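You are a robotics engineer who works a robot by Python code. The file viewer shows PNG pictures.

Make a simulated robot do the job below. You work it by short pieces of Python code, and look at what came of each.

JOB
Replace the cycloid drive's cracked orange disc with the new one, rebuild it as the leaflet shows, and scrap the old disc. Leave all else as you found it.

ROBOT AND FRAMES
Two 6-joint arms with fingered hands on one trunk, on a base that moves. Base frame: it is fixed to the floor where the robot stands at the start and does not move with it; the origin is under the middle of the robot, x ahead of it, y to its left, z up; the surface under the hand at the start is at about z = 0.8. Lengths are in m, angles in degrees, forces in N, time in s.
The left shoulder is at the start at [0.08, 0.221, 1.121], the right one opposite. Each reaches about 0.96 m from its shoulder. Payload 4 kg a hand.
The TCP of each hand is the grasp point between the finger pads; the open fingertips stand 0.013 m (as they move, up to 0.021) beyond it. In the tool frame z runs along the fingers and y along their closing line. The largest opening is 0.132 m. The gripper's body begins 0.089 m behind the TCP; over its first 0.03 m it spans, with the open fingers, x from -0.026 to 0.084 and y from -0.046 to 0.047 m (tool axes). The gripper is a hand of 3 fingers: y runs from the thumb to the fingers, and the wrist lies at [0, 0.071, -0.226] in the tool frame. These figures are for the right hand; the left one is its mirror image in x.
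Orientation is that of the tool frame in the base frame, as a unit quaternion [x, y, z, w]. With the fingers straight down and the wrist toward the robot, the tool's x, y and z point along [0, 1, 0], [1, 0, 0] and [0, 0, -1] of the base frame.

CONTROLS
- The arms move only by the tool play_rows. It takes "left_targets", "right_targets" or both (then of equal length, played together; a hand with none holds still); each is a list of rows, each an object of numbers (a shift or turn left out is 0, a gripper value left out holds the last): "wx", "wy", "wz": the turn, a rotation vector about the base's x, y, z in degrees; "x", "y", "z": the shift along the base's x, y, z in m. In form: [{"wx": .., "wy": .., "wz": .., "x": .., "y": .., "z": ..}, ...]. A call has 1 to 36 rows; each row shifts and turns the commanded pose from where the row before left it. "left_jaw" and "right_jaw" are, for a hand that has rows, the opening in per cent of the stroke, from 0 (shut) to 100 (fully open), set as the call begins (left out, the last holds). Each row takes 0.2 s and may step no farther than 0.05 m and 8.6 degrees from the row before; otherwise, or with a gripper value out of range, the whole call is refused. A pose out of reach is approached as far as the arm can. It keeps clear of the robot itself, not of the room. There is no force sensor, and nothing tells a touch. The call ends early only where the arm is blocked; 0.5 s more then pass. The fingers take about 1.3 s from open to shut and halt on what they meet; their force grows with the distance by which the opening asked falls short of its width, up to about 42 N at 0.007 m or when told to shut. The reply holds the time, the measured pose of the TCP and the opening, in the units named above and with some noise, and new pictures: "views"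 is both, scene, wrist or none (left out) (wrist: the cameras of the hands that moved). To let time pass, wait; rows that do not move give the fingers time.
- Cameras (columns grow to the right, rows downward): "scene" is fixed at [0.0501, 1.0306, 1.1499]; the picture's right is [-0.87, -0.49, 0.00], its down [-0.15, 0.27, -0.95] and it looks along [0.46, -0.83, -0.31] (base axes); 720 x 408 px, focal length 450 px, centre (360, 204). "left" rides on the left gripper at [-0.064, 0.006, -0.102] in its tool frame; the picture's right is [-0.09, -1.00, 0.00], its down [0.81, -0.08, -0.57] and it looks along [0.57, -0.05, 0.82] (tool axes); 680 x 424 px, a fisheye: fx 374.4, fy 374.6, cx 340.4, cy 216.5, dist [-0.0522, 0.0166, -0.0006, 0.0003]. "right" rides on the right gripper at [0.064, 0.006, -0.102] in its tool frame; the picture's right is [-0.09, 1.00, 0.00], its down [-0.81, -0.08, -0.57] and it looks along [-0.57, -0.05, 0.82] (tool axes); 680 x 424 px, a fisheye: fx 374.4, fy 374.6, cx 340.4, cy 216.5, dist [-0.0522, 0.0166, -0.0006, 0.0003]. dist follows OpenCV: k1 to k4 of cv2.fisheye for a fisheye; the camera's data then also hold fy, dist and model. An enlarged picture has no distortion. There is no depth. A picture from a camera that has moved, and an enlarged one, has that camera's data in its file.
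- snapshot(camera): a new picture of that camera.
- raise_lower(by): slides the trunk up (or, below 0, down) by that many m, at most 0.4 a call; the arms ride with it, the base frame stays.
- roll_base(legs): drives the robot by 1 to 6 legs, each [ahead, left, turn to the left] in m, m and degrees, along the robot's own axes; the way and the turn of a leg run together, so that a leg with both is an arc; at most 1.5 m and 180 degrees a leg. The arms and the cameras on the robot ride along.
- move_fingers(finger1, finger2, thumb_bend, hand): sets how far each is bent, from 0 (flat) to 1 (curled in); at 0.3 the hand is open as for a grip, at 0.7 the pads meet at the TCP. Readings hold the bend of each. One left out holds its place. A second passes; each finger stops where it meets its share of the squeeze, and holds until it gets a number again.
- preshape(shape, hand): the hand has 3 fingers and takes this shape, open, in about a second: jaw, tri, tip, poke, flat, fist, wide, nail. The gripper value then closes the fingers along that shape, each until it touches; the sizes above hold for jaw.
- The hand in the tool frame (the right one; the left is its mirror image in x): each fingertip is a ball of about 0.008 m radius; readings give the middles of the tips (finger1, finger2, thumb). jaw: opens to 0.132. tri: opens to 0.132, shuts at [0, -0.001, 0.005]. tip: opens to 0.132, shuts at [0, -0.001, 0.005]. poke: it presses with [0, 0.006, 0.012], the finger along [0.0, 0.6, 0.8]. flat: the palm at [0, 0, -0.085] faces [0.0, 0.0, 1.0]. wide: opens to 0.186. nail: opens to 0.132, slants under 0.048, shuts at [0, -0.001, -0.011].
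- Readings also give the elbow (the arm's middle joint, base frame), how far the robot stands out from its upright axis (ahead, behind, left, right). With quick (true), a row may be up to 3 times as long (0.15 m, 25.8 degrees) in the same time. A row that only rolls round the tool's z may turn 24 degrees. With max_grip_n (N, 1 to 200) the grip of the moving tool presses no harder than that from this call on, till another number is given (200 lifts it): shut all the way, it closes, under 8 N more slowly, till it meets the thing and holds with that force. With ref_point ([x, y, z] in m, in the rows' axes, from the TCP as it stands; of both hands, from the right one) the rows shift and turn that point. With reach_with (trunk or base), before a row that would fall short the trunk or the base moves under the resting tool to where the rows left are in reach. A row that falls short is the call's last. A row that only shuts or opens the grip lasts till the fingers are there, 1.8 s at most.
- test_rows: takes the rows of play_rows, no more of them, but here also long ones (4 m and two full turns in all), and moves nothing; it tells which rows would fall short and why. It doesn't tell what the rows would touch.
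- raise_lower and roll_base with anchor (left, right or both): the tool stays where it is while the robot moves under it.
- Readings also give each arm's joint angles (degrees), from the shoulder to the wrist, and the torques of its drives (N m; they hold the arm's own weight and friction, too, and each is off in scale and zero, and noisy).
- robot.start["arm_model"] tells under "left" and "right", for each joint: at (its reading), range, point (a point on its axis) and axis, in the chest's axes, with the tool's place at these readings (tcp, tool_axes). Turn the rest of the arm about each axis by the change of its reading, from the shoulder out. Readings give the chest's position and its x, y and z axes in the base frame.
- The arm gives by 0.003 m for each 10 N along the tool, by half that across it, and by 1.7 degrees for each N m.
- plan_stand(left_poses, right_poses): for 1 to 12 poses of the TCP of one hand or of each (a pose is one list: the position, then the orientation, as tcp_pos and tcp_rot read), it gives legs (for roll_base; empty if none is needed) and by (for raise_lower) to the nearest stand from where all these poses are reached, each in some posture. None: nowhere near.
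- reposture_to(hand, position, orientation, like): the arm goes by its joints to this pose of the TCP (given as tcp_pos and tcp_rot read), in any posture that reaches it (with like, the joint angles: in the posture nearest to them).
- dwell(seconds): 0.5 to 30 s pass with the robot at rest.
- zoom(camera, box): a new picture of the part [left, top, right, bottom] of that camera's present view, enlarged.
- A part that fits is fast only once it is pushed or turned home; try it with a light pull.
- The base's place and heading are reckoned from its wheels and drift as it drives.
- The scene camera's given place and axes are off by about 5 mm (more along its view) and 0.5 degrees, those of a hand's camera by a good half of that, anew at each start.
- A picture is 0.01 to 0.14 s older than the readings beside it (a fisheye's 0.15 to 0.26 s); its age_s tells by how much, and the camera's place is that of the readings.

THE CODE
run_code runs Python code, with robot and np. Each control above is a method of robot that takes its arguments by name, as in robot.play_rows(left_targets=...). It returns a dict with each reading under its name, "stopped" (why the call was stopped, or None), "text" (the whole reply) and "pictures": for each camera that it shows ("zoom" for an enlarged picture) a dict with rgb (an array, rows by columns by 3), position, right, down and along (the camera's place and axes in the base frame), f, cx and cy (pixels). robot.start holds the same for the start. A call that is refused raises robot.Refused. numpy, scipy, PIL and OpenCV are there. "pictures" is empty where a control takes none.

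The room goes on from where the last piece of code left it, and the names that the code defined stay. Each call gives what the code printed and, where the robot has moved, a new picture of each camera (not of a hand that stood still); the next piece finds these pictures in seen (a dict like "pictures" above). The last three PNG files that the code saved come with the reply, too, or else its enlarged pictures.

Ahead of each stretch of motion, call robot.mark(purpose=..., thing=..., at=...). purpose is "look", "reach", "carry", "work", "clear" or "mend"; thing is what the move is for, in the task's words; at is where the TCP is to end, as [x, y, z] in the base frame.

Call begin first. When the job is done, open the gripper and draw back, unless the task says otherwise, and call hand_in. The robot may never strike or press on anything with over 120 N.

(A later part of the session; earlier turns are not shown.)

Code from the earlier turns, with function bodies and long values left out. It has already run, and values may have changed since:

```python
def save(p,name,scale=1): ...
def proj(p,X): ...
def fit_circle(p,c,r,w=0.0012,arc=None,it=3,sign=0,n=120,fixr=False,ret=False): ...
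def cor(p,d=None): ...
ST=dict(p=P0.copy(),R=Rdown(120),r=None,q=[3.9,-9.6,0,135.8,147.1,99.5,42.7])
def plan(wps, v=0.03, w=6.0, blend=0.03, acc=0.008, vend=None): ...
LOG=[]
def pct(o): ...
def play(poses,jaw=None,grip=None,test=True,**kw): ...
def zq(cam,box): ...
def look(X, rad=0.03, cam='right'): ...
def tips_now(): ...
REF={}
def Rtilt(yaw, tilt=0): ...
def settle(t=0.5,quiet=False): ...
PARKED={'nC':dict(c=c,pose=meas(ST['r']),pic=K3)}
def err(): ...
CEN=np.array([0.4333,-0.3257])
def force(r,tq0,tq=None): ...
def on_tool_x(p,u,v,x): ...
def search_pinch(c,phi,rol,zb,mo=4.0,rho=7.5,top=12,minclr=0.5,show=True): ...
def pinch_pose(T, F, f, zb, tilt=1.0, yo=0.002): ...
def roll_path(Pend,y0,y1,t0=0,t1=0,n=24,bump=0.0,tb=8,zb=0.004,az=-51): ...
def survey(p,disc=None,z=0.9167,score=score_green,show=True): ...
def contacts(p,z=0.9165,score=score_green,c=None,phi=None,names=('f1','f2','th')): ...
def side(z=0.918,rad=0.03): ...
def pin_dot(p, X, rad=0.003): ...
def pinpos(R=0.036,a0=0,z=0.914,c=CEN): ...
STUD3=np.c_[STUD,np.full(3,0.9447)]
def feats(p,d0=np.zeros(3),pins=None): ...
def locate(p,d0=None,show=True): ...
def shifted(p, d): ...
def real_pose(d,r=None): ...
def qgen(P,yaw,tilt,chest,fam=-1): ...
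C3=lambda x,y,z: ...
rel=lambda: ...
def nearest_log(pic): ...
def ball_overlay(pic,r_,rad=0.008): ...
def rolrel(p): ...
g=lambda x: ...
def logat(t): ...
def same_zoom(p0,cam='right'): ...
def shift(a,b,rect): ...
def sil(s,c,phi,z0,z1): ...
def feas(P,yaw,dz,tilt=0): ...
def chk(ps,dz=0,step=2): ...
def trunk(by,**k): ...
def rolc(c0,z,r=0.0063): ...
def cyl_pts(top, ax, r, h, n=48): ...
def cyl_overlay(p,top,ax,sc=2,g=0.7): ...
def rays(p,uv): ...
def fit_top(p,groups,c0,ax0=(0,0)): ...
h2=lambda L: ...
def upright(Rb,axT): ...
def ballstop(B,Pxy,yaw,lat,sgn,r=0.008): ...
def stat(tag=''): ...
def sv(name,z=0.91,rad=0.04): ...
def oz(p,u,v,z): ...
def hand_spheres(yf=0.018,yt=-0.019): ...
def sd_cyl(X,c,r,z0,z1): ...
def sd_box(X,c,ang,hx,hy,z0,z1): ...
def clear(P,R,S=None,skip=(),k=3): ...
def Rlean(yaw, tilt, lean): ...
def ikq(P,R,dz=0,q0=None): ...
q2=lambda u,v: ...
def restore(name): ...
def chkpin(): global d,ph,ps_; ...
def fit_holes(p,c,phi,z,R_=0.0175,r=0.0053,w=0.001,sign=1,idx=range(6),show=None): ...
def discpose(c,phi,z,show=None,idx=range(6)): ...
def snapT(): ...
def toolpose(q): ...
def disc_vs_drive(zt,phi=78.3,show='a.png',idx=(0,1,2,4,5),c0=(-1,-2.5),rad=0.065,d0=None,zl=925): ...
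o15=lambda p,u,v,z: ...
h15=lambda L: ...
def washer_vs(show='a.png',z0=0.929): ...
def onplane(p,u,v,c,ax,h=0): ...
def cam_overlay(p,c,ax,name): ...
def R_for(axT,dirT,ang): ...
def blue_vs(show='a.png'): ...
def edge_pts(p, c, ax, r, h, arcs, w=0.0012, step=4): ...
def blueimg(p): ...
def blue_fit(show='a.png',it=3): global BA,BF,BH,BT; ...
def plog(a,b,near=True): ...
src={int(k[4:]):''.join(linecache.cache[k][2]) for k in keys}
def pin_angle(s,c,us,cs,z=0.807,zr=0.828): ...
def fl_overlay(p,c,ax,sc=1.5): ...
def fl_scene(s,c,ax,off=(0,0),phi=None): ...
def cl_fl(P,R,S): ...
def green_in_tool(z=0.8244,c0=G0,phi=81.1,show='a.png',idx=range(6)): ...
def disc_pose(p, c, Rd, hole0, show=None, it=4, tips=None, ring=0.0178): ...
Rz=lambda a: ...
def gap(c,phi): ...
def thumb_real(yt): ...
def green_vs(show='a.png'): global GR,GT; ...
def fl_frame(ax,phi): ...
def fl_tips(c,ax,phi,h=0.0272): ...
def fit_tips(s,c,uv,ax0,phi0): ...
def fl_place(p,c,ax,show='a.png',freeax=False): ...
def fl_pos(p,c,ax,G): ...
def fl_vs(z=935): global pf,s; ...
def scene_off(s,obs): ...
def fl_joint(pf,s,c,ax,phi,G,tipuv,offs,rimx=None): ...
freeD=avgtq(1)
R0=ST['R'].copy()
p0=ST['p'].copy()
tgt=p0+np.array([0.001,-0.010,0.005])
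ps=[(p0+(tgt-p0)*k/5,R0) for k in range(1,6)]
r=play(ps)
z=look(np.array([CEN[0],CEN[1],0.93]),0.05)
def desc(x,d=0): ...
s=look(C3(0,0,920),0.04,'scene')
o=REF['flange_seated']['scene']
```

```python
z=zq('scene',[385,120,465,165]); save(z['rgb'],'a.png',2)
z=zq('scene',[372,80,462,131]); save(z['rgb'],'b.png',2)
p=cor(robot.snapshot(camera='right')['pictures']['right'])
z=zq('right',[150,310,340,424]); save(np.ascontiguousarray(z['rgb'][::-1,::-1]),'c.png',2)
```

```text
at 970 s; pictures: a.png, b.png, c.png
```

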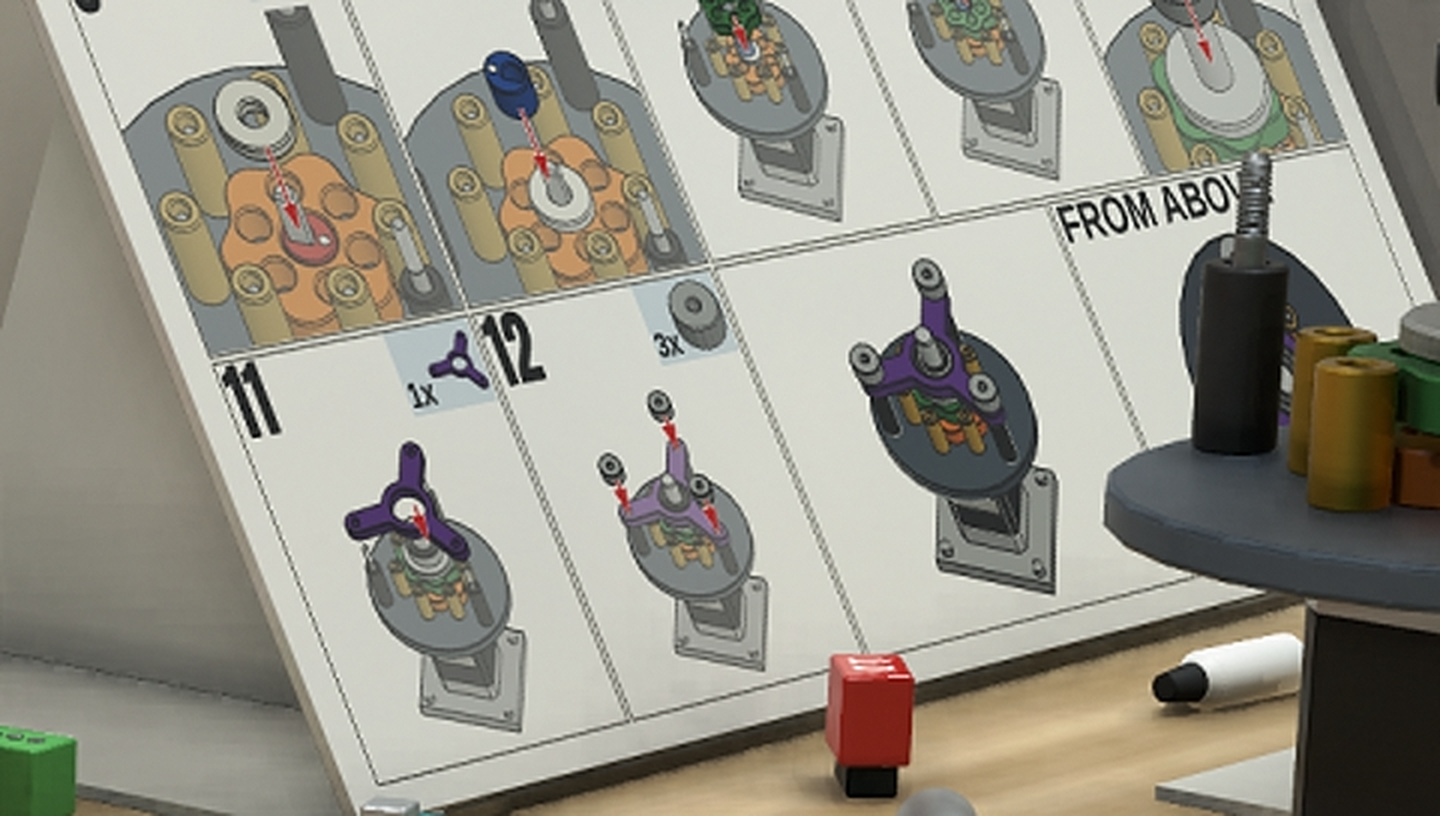

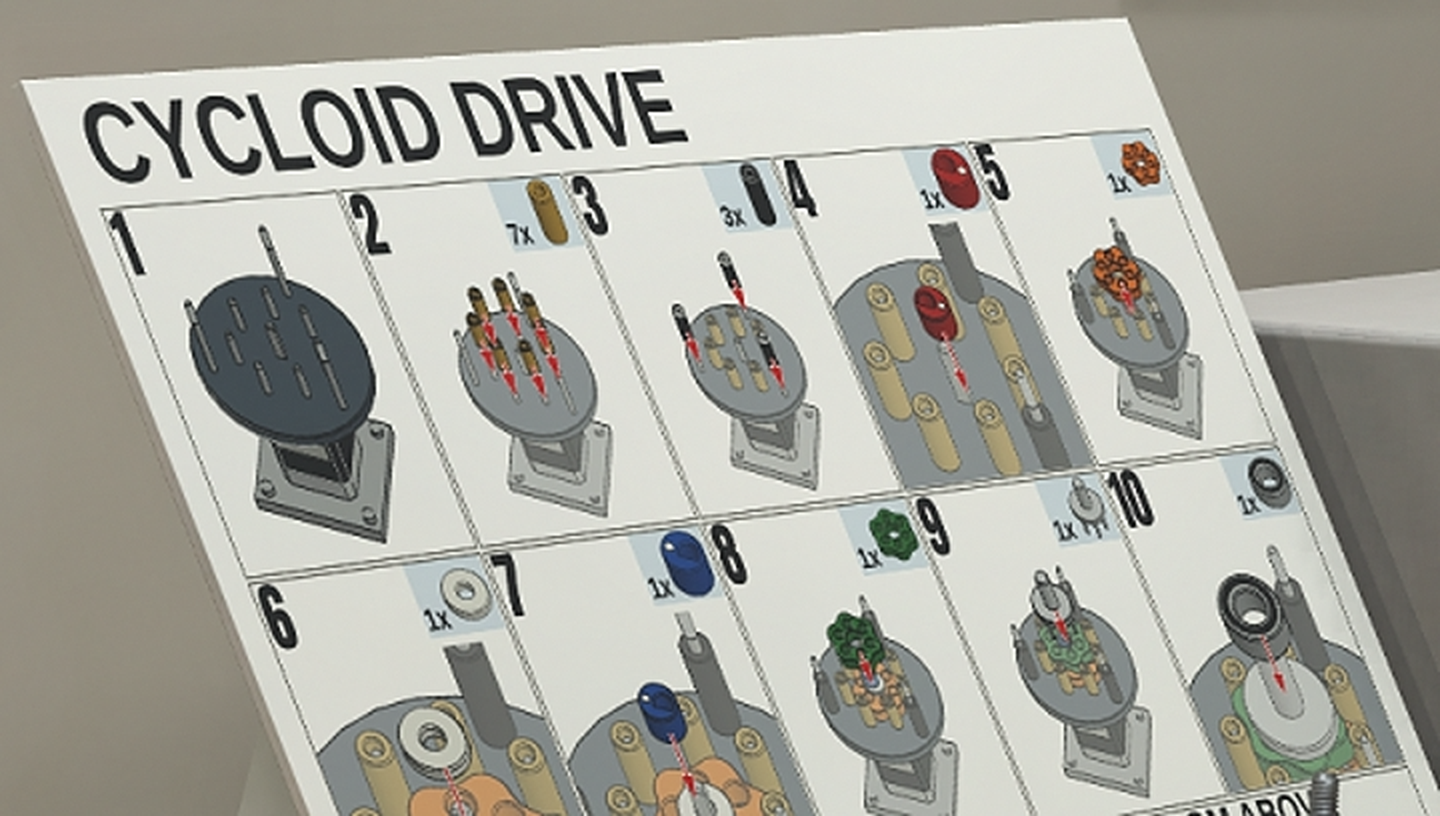

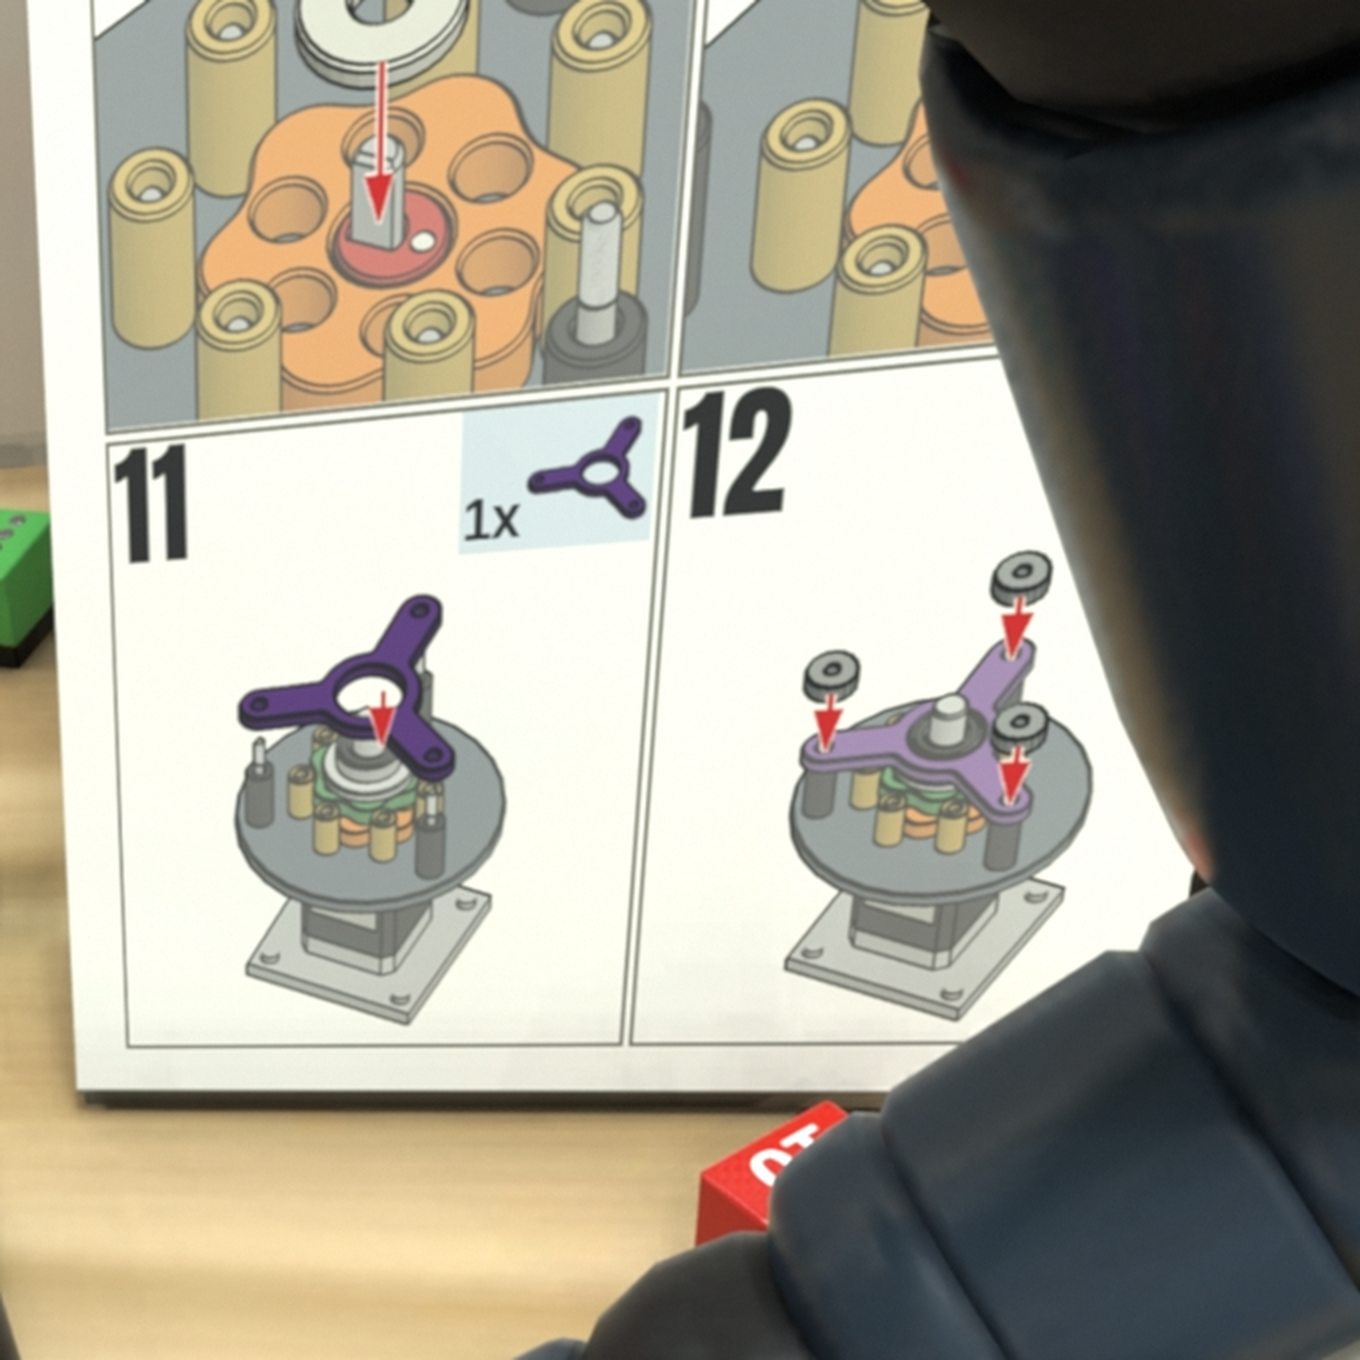

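```python
import linecache
keys=[k for k in linecache.cache.keys() if 'site-packages' not in k and '/lib/' not in k]
print(len(keys),keys[:3],keys[-3:])
print(type(src), (list(src.keys())[-3:] if isinstance(src,dict) else len(src)))
for k in (src if isinstance(src,dict) else range(len(src))):
    t=src[k]
    if isinstance(t,list): t=''.join(t)
    if 'robot.mark' in t and ('bearing' in t or 'spider' in t): print(k,[l[:150] for l in t.split('\n') if 'robot.mark' in l])
```

```text
368 ['code0', 'code1', 'code2'] ['code365', 'code366', 'code367']
<class 'dict'> [328, 329, 330]
55 ["robot.mark(purpose='carry',thing='purple cover',at=[0.475,-0.01,0.815])"]
57 ["robot.mark(purpose='clear',thing='purple cover',at=ST['p'].tolist())", "robot.mark(purpose='reach',thing='output flange with bearing',at=[CEN[0],CEN[1],0.949])"]
61 ["robot.mark(purpose='carry',thing='output flange with bearing',at=[0.535,0.10,0.86])"]
65 ["robot.mark(purpose='carry',thing='output flange with bearing',at=[0.535,0.10,0.86])"]
66 ["robot.mark(purpose='mend',thing='output flange with bearing',at=[CEN[0],CEN[1],0.947])"]
67 ["robot.mark(purpose='carry',thing='output flange with bearing',at=[0.535,0.10,0.86])"]
71 ["robot.mark(purpose='reach',thing='bearing',at=[CEN[0],CEN[1],0.935])"]
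72 ["robot.mark(purpose='carry',thing='bearing',at=[0.395,0.015,0.815])"]
73 ["robot.mark(purpose='mend',thing='bearing: change to the nail pinch',at=[CEN[0],CEN[1],0.975])"]
74 ["robot.mark(purpose='reach',thing='bearing',at=[CEN[0],CEN[1],0.921])"]
77 ["robot.mark(purpose='carry',thing='bearing',at=[0.395,0.015,0.80])"]
84 ["robot.mark(purpose='carry',thing='bearing',at=[0.395,0.015,0.805])"]
86 ["robot.mark(purpose='carry',thing='bearing',at=[0.395,0.012,0.804])"]
87 ["robot.mark(purpose='clear',thing='bearing',at=[0.395,0.012,0.83])"]
88 ["robot.mark(purpose='reach',thing='output flange',at=[0.4325,-0.328,0.938])"]
at 970 s; pictures: none, as the robot has not moved
```

```python
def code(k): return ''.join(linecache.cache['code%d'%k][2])
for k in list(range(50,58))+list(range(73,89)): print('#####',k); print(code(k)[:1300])
```

```text
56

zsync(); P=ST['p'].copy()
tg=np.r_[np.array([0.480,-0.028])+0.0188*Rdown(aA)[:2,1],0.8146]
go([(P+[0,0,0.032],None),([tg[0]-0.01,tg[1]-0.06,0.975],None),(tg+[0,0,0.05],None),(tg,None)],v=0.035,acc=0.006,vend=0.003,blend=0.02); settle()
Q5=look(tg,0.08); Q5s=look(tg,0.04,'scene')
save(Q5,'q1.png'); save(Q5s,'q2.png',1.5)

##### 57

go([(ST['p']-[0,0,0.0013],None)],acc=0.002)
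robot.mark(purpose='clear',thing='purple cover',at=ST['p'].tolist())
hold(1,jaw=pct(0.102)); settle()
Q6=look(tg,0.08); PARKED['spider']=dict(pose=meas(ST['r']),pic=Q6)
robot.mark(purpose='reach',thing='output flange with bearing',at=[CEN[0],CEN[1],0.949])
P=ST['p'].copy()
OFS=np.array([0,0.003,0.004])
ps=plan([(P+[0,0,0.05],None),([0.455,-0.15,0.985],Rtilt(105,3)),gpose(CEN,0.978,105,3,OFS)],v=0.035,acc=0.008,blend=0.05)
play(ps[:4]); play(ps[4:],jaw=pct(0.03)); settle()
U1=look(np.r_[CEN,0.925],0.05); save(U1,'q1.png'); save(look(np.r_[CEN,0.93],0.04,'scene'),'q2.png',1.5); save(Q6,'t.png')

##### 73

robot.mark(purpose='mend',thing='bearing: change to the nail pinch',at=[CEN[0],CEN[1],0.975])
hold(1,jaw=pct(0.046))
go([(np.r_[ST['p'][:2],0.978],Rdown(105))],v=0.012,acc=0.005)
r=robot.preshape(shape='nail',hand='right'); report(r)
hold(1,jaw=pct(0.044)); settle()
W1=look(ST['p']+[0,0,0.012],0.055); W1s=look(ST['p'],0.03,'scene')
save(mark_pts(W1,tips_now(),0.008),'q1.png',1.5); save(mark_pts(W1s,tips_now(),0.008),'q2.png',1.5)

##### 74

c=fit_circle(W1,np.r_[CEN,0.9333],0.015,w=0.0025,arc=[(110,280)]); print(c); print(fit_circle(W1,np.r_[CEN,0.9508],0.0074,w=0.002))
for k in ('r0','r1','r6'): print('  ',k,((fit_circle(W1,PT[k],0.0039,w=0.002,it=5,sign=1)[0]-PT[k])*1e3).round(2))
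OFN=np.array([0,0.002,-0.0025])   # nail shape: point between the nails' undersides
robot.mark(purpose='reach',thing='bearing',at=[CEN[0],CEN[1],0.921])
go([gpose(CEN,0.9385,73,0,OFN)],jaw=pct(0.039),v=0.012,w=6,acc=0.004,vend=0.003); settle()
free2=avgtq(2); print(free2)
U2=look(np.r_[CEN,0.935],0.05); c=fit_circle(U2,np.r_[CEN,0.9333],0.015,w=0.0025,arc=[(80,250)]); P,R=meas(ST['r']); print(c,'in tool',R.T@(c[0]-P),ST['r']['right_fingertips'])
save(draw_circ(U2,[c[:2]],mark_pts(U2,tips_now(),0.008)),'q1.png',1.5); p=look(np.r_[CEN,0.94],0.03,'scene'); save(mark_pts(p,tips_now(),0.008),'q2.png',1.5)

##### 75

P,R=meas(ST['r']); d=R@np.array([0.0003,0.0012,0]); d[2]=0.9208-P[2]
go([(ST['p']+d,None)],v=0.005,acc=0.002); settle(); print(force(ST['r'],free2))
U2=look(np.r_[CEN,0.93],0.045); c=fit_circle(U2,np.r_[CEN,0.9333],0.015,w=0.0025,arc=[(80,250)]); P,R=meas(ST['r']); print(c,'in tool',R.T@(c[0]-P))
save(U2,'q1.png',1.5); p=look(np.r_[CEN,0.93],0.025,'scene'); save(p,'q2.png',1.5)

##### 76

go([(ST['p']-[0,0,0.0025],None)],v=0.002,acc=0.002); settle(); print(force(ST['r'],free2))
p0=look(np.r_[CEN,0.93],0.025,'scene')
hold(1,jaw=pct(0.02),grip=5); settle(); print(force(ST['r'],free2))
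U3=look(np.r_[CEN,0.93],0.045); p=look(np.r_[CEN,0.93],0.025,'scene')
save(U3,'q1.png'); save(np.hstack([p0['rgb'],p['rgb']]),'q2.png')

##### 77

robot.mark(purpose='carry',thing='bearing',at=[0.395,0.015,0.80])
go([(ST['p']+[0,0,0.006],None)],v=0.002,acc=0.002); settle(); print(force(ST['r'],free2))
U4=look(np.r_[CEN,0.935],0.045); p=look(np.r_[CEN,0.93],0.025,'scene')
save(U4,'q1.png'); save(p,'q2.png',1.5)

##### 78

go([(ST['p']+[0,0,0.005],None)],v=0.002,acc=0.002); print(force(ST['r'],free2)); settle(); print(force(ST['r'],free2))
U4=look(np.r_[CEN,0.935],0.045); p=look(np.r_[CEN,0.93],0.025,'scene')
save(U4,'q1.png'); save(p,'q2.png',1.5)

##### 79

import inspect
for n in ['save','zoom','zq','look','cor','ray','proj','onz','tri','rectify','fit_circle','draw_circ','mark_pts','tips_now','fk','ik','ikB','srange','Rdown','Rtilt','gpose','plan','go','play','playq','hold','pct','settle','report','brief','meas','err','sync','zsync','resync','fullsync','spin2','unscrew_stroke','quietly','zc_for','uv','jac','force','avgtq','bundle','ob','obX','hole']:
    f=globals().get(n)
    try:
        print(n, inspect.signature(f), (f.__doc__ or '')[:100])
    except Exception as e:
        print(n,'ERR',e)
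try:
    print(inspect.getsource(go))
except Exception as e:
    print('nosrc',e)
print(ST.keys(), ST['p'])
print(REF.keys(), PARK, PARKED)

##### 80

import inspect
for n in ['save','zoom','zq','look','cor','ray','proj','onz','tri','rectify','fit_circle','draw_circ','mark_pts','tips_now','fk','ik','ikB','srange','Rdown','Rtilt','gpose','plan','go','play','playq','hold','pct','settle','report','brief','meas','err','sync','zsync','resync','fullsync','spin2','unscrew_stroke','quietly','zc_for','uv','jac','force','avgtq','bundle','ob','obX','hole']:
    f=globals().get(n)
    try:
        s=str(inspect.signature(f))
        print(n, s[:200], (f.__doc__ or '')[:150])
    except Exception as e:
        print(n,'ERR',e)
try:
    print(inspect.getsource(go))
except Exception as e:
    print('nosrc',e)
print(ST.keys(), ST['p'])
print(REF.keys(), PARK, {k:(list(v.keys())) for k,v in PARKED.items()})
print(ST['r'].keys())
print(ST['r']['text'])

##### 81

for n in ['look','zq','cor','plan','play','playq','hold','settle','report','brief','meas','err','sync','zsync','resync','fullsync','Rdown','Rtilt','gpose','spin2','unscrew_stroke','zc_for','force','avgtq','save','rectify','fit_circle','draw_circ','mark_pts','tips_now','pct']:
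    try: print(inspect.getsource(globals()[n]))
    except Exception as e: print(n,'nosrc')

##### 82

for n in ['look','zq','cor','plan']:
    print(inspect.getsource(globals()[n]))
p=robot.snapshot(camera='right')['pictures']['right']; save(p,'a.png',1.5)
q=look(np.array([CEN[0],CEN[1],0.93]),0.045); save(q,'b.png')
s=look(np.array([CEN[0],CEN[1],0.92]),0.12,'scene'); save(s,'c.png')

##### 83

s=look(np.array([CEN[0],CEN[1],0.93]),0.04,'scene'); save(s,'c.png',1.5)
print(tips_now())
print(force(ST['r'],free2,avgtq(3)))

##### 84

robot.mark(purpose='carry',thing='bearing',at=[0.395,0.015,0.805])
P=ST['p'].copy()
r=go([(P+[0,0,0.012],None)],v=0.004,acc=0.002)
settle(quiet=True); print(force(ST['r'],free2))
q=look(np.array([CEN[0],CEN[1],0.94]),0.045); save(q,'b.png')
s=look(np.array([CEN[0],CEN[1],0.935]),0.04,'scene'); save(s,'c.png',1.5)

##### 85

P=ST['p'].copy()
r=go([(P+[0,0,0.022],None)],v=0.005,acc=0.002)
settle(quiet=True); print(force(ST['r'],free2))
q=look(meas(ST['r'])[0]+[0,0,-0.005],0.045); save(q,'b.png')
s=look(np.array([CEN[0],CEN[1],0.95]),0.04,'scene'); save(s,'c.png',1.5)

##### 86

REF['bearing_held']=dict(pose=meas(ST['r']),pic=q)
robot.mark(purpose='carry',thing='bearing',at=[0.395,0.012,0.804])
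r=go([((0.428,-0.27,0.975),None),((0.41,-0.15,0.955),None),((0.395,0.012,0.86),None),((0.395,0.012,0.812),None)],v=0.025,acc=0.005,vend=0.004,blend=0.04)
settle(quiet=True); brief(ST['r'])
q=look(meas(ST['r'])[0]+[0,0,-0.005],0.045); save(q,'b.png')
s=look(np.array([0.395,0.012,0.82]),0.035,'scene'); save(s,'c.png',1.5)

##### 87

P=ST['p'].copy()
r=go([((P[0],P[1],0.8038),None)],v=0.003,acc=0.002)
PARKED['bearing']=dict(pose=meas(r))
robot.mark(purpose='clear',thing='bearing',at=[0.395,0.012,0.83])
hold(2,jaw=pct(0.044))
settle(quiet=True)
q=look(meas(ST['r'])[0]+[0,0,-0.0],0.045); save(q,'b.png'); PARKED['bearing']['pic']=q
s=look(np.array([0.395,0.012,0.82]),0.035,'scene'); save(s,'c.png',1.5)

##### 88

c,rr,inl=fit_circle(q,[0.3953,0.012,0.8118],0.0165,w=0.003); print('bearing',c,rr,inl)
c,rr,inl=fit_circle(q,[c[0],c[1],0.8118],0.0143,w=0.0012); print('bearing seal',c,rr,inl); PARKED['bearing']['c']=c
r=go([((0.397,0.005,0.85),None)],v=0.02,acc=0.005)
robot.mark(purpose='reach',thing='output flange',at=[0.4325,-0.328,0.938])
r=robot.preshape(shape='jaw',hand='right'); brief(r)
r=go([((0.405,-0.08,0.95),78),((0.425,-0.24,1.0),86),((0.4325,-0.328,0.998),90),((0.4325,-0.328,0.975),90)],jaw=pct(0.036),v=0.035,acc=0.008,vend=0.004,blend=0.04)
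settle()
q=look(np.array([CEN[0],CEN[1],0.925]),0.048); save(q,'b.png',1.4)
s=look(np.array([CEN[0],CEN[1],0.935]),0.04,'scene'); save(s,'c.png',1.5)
at 970 s; pictures: none, as the robot has not moved
```

```python
for i,l in enumerate(LOG):
    r_=l[2]
    if 325<r_['clock']<352 or 395<r_['clock']<440:
        P_=np.array(r_['right_tcp_pos']); R_=l[1]; t=np.array(r_['right_fingertips'])*1e3
        print(i,r_['clock'],r_['right_shape'][:3],P_,'cmd',l[0].round(4),'y%.0f'%np.degrees(np.arctan2(R_[1,1],R_[0,1])),'op%.1f'%(r_['right_opening']*1e3),t[:,1].round(0),t[:,2].round(0),'ch',r_['chest position'][2],r_['right_joint angles'][3],r_['right_joint angles'][5])
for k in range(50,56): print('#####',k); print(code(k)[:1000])
print(PARKED['bearing']['pose'],PARKED['bearing']['c'])
save(PARKED['bearing']['pic'],'a.png'); save(REF['bearing_held']['pic'],'b.png'); save(REF['spider']['pic'],'c.png')
```

```text
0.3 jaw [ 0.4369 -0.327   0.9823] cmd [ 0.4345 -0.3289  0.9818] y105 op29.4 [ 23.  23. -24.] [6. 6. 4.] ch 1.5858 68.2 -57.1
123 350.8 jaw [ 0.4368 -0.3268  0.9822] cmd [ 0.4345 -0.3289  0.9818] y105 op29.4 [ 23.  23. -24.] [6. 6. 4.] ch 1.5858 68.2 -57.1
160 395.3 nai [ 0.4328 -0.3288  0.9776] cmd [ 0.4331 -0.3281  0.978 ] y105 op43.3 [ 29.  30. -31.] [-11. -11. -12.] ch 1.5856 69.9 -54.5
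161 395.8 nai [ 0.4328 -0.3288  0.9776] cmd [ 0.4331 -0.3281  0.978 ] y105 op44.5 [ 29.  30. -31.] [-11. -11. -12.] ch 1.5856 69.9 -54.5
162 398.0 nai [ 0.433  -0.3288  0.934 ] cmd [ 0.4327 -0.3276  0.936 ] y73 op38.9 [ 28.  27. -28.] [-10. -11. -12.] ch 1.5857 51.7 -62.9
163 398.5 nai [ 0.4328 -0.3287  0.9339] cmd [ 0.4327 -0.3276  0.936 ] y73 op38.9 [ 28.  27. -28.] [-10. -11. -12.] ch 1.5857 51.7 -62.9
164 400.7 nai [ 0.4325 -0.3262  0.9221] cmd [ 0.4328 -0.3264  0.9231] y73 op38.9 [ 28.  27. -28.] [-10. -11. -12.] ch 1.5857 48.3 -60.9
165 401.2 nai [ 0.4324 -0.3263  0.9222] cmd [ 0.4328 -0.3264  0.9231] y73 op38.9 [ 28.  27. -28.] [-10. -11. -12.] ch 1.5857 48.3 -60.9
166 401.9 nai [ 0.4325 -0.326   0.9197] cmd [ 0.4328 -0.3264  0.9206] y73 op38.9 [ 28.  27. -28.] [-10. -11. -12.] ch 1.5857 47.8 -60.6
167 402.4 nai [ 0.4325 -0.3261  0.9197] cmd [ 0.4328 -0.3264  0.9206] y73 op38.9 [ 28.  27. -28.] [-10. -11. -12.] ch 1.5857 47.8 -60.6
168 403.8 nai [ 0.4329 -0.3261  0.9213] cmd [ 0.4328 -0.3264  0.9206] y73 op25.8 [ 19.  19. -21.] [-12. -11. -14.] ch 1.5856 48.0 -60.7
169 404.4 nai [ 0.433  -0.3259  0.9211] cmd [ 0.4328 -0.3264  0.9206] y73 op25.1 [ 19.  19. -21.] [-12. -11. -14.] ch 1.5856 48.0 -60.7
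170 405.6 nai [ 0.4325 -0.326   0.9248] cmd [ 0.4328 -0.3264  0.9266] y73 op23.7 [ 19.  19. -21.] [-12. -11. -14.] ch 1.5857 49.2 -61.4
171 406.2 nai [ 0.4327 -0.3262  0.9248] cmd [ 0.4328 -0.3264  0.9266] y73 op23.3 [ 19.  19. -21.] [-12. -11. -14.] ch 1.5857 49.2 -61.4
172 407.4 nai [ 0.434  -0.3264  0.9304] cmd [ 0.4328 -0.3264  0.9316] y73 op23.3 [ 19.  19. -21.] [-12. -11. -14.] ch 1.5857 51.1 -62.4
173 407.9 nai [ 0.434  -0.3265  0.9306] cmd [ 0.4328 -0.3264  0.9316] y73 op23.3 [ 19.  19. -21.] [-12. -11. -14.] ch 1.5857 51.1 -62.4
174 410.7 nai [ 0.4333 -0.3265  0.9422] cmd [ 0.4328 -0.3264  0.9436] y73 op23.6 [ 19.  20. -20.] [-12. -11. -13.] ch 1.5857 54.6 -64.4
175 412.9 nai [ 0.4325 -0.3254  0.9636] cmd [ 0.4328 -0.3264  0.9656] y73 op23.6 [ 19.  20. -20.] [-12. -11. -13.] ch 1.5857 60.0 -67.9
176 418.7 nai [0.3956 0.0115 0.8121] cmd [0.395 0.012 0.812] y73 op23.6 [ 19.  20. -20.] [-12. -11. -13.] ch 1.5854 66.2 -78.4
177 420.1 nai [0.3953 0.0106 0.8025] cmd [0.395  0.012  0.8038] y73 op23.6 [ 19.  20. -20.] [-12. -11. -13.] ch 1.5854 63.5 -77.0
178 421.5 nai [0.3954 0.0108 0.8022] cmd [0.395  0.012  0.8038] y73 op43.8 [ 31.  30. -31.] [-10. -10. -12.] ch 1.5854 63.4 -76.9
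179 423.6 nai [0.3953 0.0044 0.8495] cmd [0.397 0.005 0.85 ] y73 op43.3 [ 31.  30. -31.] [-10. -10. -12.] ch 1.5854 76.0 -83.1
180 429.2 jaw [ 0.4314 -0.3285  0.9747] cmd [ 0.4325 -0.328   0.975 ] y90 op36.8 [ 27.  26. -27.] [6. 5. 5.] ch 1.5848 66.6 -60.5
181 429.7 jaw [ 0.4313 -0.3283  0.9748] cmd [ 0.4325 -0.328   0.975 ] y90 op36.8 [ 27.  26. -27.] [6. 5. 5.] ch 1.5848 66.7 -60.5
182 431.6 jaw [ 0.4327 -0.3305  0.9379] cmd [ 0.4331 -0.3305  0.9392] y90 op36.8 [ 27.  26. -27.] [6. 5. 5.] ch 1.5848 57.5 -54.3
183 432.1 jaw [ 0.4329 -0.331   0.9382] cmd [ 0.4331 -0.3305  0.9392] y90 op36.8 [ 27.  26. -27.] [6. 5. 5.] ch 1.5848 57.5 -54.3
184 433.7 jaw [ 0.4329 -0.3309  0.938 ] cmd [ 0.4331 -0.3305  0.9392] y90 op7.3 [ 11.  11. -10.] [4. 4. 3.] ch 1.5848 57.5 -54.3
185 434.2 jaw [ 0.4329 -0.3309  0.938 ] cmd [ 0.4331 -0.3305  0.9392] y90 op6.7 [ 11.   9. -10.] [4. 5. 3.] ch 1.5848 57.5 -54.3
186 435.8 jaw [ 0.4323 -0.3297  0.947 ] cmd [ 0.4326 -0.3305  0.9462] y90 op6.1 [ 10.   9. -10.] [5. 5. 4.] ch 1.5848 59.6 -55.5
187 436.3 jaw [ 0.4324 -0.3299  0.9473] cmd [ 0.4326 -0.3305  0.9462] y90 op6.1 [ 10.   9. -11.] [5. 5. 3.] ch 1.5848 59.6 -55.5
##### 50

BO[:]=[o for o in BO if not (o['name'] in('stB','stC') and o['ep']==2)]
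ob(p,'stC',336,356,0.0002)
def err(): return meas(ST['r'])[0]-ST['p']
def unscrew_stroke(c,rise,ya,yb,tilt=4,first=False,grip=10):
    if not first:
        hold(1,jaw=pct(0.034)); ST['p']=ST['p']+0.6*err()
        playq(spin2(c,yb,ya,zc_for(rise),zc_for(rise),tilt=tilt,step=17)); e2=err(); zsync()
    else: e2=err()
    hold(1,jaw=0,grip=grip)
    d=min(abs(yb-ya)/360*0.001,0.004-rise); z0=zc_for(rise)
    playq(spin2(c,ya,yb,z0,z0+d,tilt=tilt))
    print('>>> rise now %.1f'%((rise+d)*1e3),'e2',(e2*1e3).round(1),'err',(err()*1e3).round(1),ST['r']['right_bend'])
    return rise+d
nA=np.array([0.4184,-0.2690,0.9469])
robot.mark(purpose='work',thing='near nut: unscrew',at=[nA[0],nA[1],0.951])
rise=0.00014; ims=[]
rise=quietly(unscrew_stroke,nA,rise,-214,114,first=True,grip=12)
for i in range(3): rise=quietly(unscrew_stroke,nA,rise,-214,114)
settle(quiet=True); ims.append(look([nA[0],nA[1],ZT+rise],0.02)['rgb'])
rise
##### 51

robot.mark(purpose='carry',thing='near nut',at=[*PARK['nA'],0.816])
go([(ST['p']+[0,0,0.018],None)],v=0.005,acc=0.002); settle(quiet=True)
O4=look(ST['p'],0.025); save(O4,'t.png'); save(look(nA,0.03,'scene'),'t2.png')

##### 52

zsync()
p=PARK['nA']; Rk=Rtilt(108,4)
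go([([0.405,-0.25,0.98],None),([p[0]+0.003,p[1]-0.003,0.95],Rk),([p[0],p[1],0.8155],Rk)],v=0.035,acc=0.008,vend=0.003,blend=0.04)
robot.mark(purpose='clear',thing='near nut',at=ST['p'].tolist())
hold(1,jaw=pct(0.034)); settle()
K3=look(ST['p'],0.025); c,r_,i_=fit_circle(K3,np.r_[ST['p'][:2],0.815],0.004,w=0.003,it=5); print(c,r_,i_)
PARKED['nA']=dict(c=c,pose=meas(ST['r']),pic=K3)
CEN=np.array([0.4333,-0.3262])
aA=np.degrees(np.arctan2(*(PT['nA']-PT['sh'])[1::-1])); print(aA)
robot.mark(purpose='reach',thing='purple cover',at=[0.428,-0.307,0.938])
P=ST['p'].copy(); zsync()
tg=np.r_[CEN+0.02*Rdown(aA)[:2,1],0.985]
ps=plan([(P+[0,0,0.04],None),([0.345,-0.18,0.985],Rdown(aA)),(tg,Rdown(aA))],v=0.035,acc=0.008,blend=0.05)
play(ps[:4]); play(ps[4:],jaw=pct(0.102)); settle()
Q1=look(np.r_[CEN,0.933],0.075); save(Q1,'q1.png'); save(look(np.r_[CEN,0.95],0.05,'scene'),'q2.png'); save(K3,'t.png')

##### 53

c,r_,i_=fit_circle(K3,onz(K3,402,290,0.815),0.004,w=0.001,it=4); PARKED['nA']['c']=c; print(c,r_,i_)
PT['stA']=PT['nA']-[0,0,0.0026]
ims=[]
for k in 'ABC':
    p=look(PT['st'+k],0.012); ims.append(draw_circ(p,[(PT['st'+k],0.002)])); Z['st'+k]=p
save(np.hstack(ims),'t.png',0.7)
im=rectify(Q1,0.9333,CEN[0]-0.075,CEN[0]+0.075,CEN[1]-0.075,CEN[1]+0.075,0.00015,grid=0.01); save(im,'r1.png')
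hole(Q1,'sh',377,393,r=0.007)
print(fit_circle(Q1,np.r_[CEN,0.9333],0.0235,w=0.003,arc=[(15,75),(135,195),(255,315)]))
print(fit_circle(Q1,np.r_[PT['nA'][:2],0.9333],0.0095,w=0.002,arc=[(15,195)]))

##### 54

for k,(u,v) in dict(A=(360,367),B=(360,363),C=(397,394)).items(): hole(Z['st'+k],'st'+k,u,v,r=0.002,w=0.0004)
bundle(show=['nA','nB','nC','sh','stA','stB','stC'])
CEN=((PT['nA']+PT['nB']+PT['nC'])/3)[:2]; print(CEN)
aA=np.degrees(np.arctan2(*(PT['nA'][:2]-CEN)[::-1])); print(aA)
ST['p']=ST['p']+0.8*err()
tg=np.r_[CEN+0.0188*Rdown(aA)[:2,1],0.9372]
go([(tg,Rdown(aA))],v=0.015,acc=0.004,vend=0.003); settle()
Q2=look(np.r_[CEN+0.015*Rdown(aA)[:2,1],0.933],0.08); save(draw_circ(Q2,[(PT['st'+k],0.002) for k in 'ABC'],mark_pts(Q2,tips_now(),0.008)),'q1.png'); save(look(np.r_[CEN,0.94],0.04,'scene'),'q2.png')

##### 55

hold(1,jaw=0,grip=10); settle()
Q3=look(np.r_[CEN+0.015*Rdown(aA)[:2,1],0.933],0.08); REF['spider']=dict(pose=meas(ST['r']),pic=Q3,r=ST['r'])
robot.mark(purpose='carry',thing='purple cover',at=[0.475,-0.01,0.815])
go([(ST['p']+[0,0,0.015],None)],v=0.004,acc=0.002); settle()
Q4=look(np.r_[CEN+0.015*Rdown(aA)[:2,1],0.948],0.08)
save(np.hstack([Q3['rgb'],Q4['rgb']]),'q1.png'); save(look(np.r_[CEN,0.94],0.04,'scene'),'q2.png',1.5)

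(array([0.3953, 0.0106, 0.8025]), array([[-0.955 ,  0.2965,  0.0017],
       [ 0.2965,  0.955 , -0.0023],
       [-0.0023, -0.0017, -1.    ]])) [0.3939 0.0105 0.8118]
at 970 s; pictures: a.png, b.png, c.png
```

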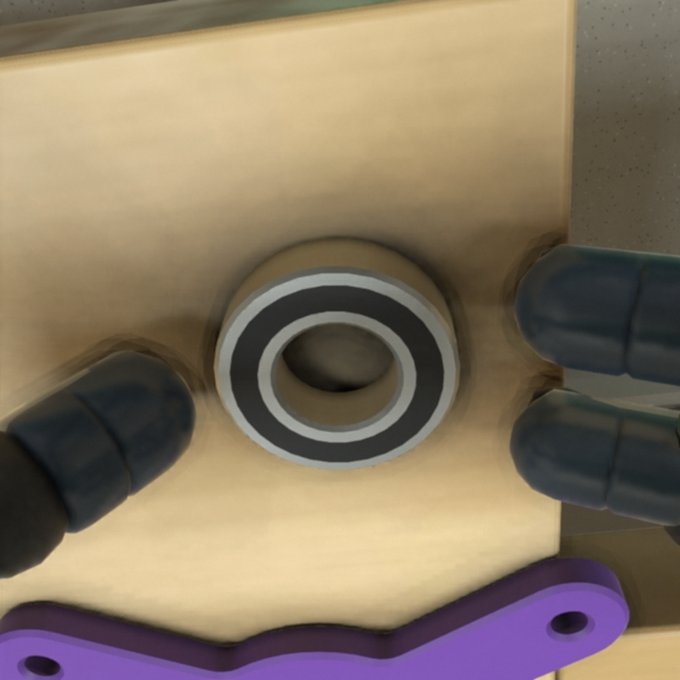

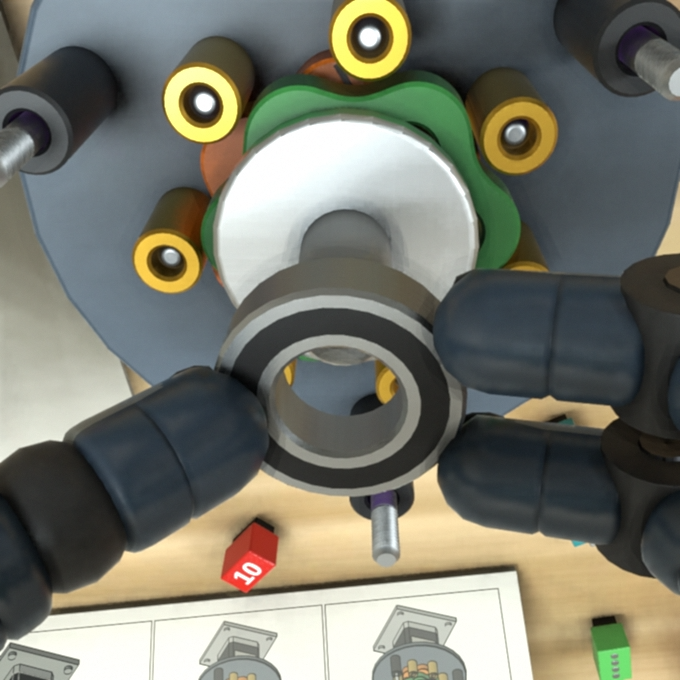

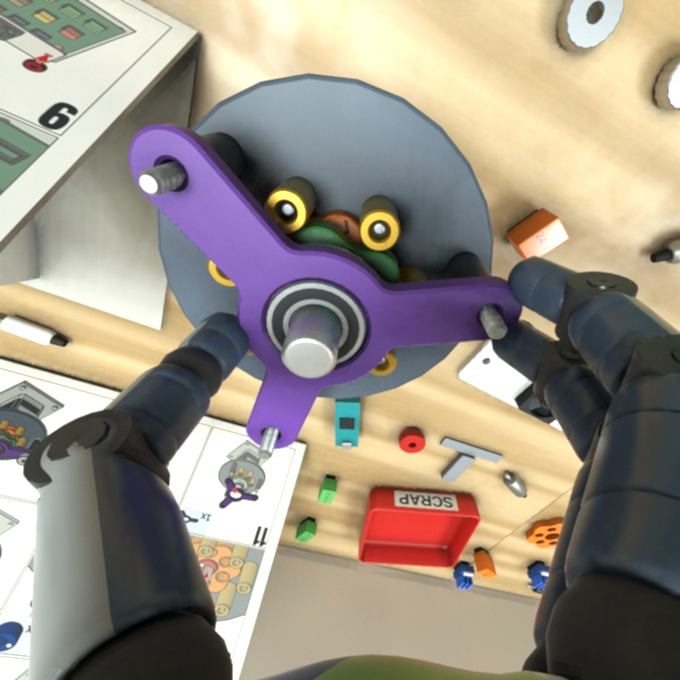

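```python
robot.mark(purpose='clear',thing='output flange',at=[CEN[0],CEN[1],0.975])
P=ST['p'].copy()
ps=plan([(P+[0,-0.002,0.022],None),(C3(1,2,977),Rtilt(73,0))],v=0.014,w=7,acc=0.004,blend=0.012)
for P_,R_ in ps: print(((P_-np.r_[CEN,0])*1e3).round(0),clear(P_,R_,hand_spheres(0.03,-0.031)))
play(ps[:3]); play(ps[3:],jaw=pct(0.044)); settle()
p=look(C3(0,0,925),0.07); d=locate(p)
pf=shifted(look(C3(0,0,930)+d,0.045),d); save(fl_overlay(pf,C3(0,0,923.3),np.array([0,0,-1.])),'a.png')
s=look(C3(0,0,920),0.04,'scene'); save(fl_scene(s,np.r_[CEN,0.9233],np.array([0,0,-1.])),'b.png')
```

```text
[  3. -26. 943.] [(28.8, 'rol6'), (31.7, 'rol5'), (34.7, 'shaft')]
[  3. -27. 949.] [(34.0, 'rol6'), (36.7, 'rol5'), (39.8, 'studC')]
[  3. -27. 958.] [(41.5, 'rol6'), (42.2, 'studC'), (44.0, 'rol5')]
[  3. -23. 965.] [(42.6, 'studC'), (47.1, 'rol6'), (49.2, 'studB')]
[  2. -16. 968.] [(41.5, 'studC'), (47.2, 'studA'), (50.3, 'rol6')]
[  2.  -8. 972.] [(42.2, 'studC'), (43.9, 'studA'), (54.5, 'studB')]
[  1.  -3. 975.] [(41.7, 'studA'), (44.0, 'studC'), (57.2, 'studB')]
[  1.   1. 976.] [(40.6, 'studA'), (45.8, 'studC'), (58.9, 'studB')]
[  1.   2. 977.] [(40.3, 'studA'), (46.6, 'studC'), (59.7, 'studB')]
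t 970.9 stop None pos [ 0.4347 -0.3539  0.9567] err mm [-1.5 -1.5 -0.9] rot err [ 0.07 -0.25 -0.38] open 0.0235 bend [0.68, 0.68, 0.48] 
   q [51.8, 31.3, 0.0, 67.8, -14.7, -75.7, -146.7] tq [-0.05, 17.33, 1.55, 7.85, -0.25, 0.44, 0.1] chz 1.4763 
   tips [[0.0112, 0.0196, -0.0109], [-0.0121, 0.0209, -0.0109], [-0.0002, -0.021, -0.0112]]
t 972.4 stop None pos [ 0.4339 -0.3253  0.9779] err mm [-0.4 -1.6  0.9] rot err [-0.24 -0.08 -0.14] open 0.0432 bend [0.6, 0.6, 0.48] 
   q [44.9, 23.9, 0.0, 81.5, -34.7, -84.5, -121.1] tq [-0.04, 14.52, 1.31, 7.64, -0.48, 0.36, 0.15] chz 1.4763 
   tips [[0.012, 0.0297, -0.0102], [-0.0125, 0.0297, -0.01], [0.0006, -0.0309, -0.0111]]
t 972.9 stop None pos [ 0.434  -0.3254  0.9778] err mm [-0.3 -1.7  0.8] rot err [-0.24 -0.08 -0.14] open 0.0432 bend [0.6, 0.6, 0.48] 
   q [44.9, 23.9, 0.0, 81.4, -34.7, -84.5, -121.2] tq [0.08, 15.06, 1.3, 7.84, -0.36, 0.49, 0.03] chz 1.4763 
   tips [[0.012, 0.0297, -0.0102], [-0.0125, 0.0297, -0.01], [0.0006, -0.0309, -0.0111]]
locate [-0.81 -0.38 -0.46] ['p0', 'p1', 'p2', 'p3', 'p4', 'p5', 'p6', 's0', 's1', 's2'] rms 0.06
at 973 s; pictures: scene, right, a.png, b.png
```

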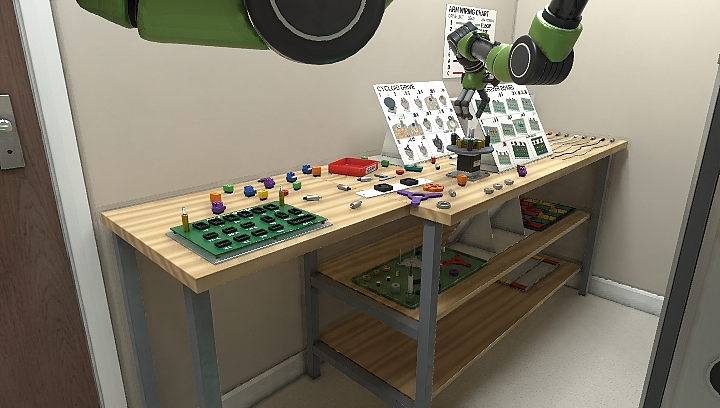

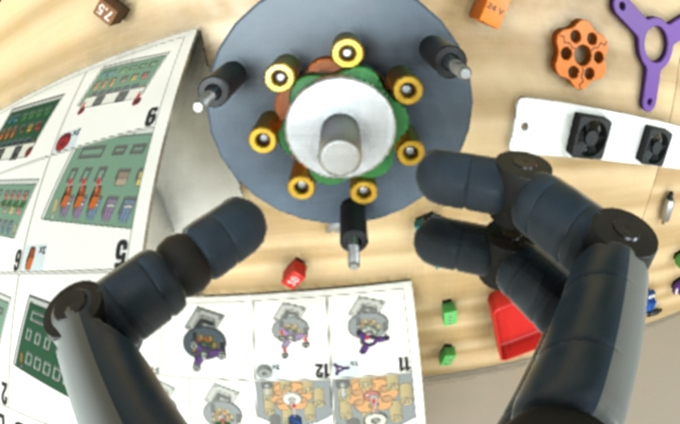

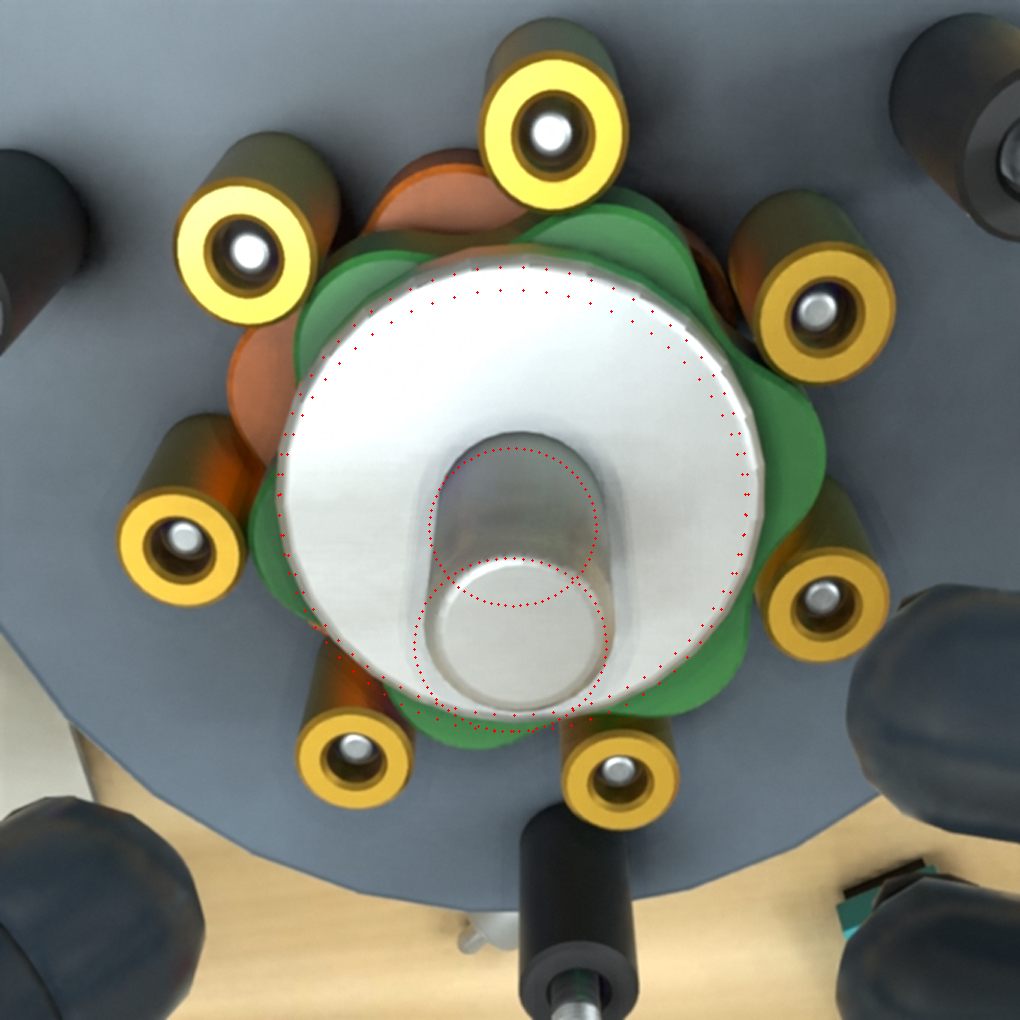

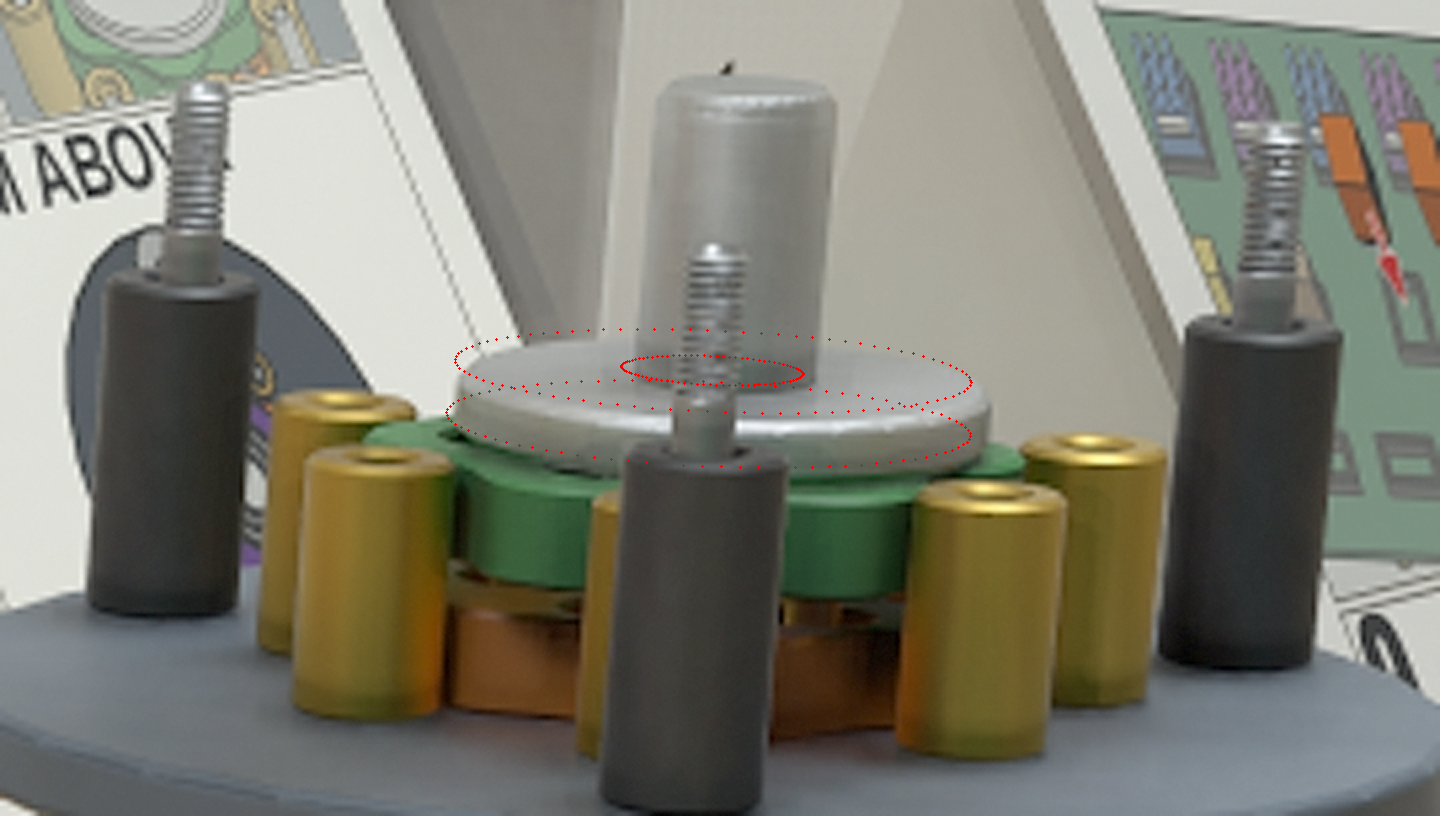

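```python
print('rim',*[ (np.round((x-np.r_[CEN,0])*1e3,2) if i==0 else round(x,4)) for i,x in enumerate(fit_circle(pf,C3(-1.2,1.2,922.6),0.0243,w=0.0012,arc=[(-100,100)]))])
print('top',*[ (np.round((x-np.r_[CEN,0])*1e3,2) if i==0 else round(x,4)) for i,x in enumerate(fit_circle(pf,C3(-1.2,1.2,950.2),0.0074,w=0.0008))])
po=REF['bearing_held']['pic']; do=locate(po); pos=shifted(po,do)
save(fl_overlay(pos,C3(0,0,923.3),np.array([0,0,-1.])),'a.png')
found=[]
def walk(n,x,dep=0):
    if isinstance(x,dict):
        if 'rgb' in x and 'position' in x:
            if abs(x['position'][1]-1.04)<0.03 and x['f']>2500:
                u,v=proj(x,C3(0,0,921))[0]
                if 0<u<720 and 0<v<408: found.append((n,round(x['f']),round(u),round(v),x))
        elif dep<3:
            for k,v in list(x.items()): walk(n+'/'+str(k),v,dep+1)
    elif isinstance(x,(list,tuple)) and dep<2 and len(x)<50:
        for k,v in enumerate(x): walk(n+'/'+str(k),v,dep+1)
for n,x in list(globals().items()):
    if n not in ('found','LOG') and not n.startswith('_'): walk(n,x)
print([f[:4] for f in found])
```

```text
rim [ -1.52   1.42 922.6 ] 0.0248 0.8939
top [ -0.86   1.29 950.2 ] 0.0076 0.8
locate [-0.93  0.95  0.23] ['p0', 'p1', 'p2', 'p5', 'p6', 's1'] rms 0.10
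[('Z/z1', 5095, 311, 115), ('Z/s4', 5095, 311, 115), ('s', 7193, 355, 197), ('B3', 6114, 366, 329), ('C1s', 7193, 367, 295), ('C2s', 7193, 367, 295), ('REF/nA/sc', 7193, 367, 295), ('REF/flange_seated/scene', 7193, 355, 277), ('C3s', 7193, 367, 295), ('D1s', 7193, 367, 295), ('D2s', 7193, 367, 295), ('D3s', 7193, 367, 295), ('o', 7193, 355, 277), ('F3', 6474, 366, 350), ('G1s', 7193, 80, 348), ('G3s', 7193, 80, 348), ('H2s', 7193, 80, 348), ('J1s', 7193, 80, 348), ('K1s', 7193, 80, 348), ('U4s', 7193, 355, 245), ('V1s', 7193, 363, 197), ('U3s', 7193, 355, 245)]
at 973 s; pictures: a.png
```

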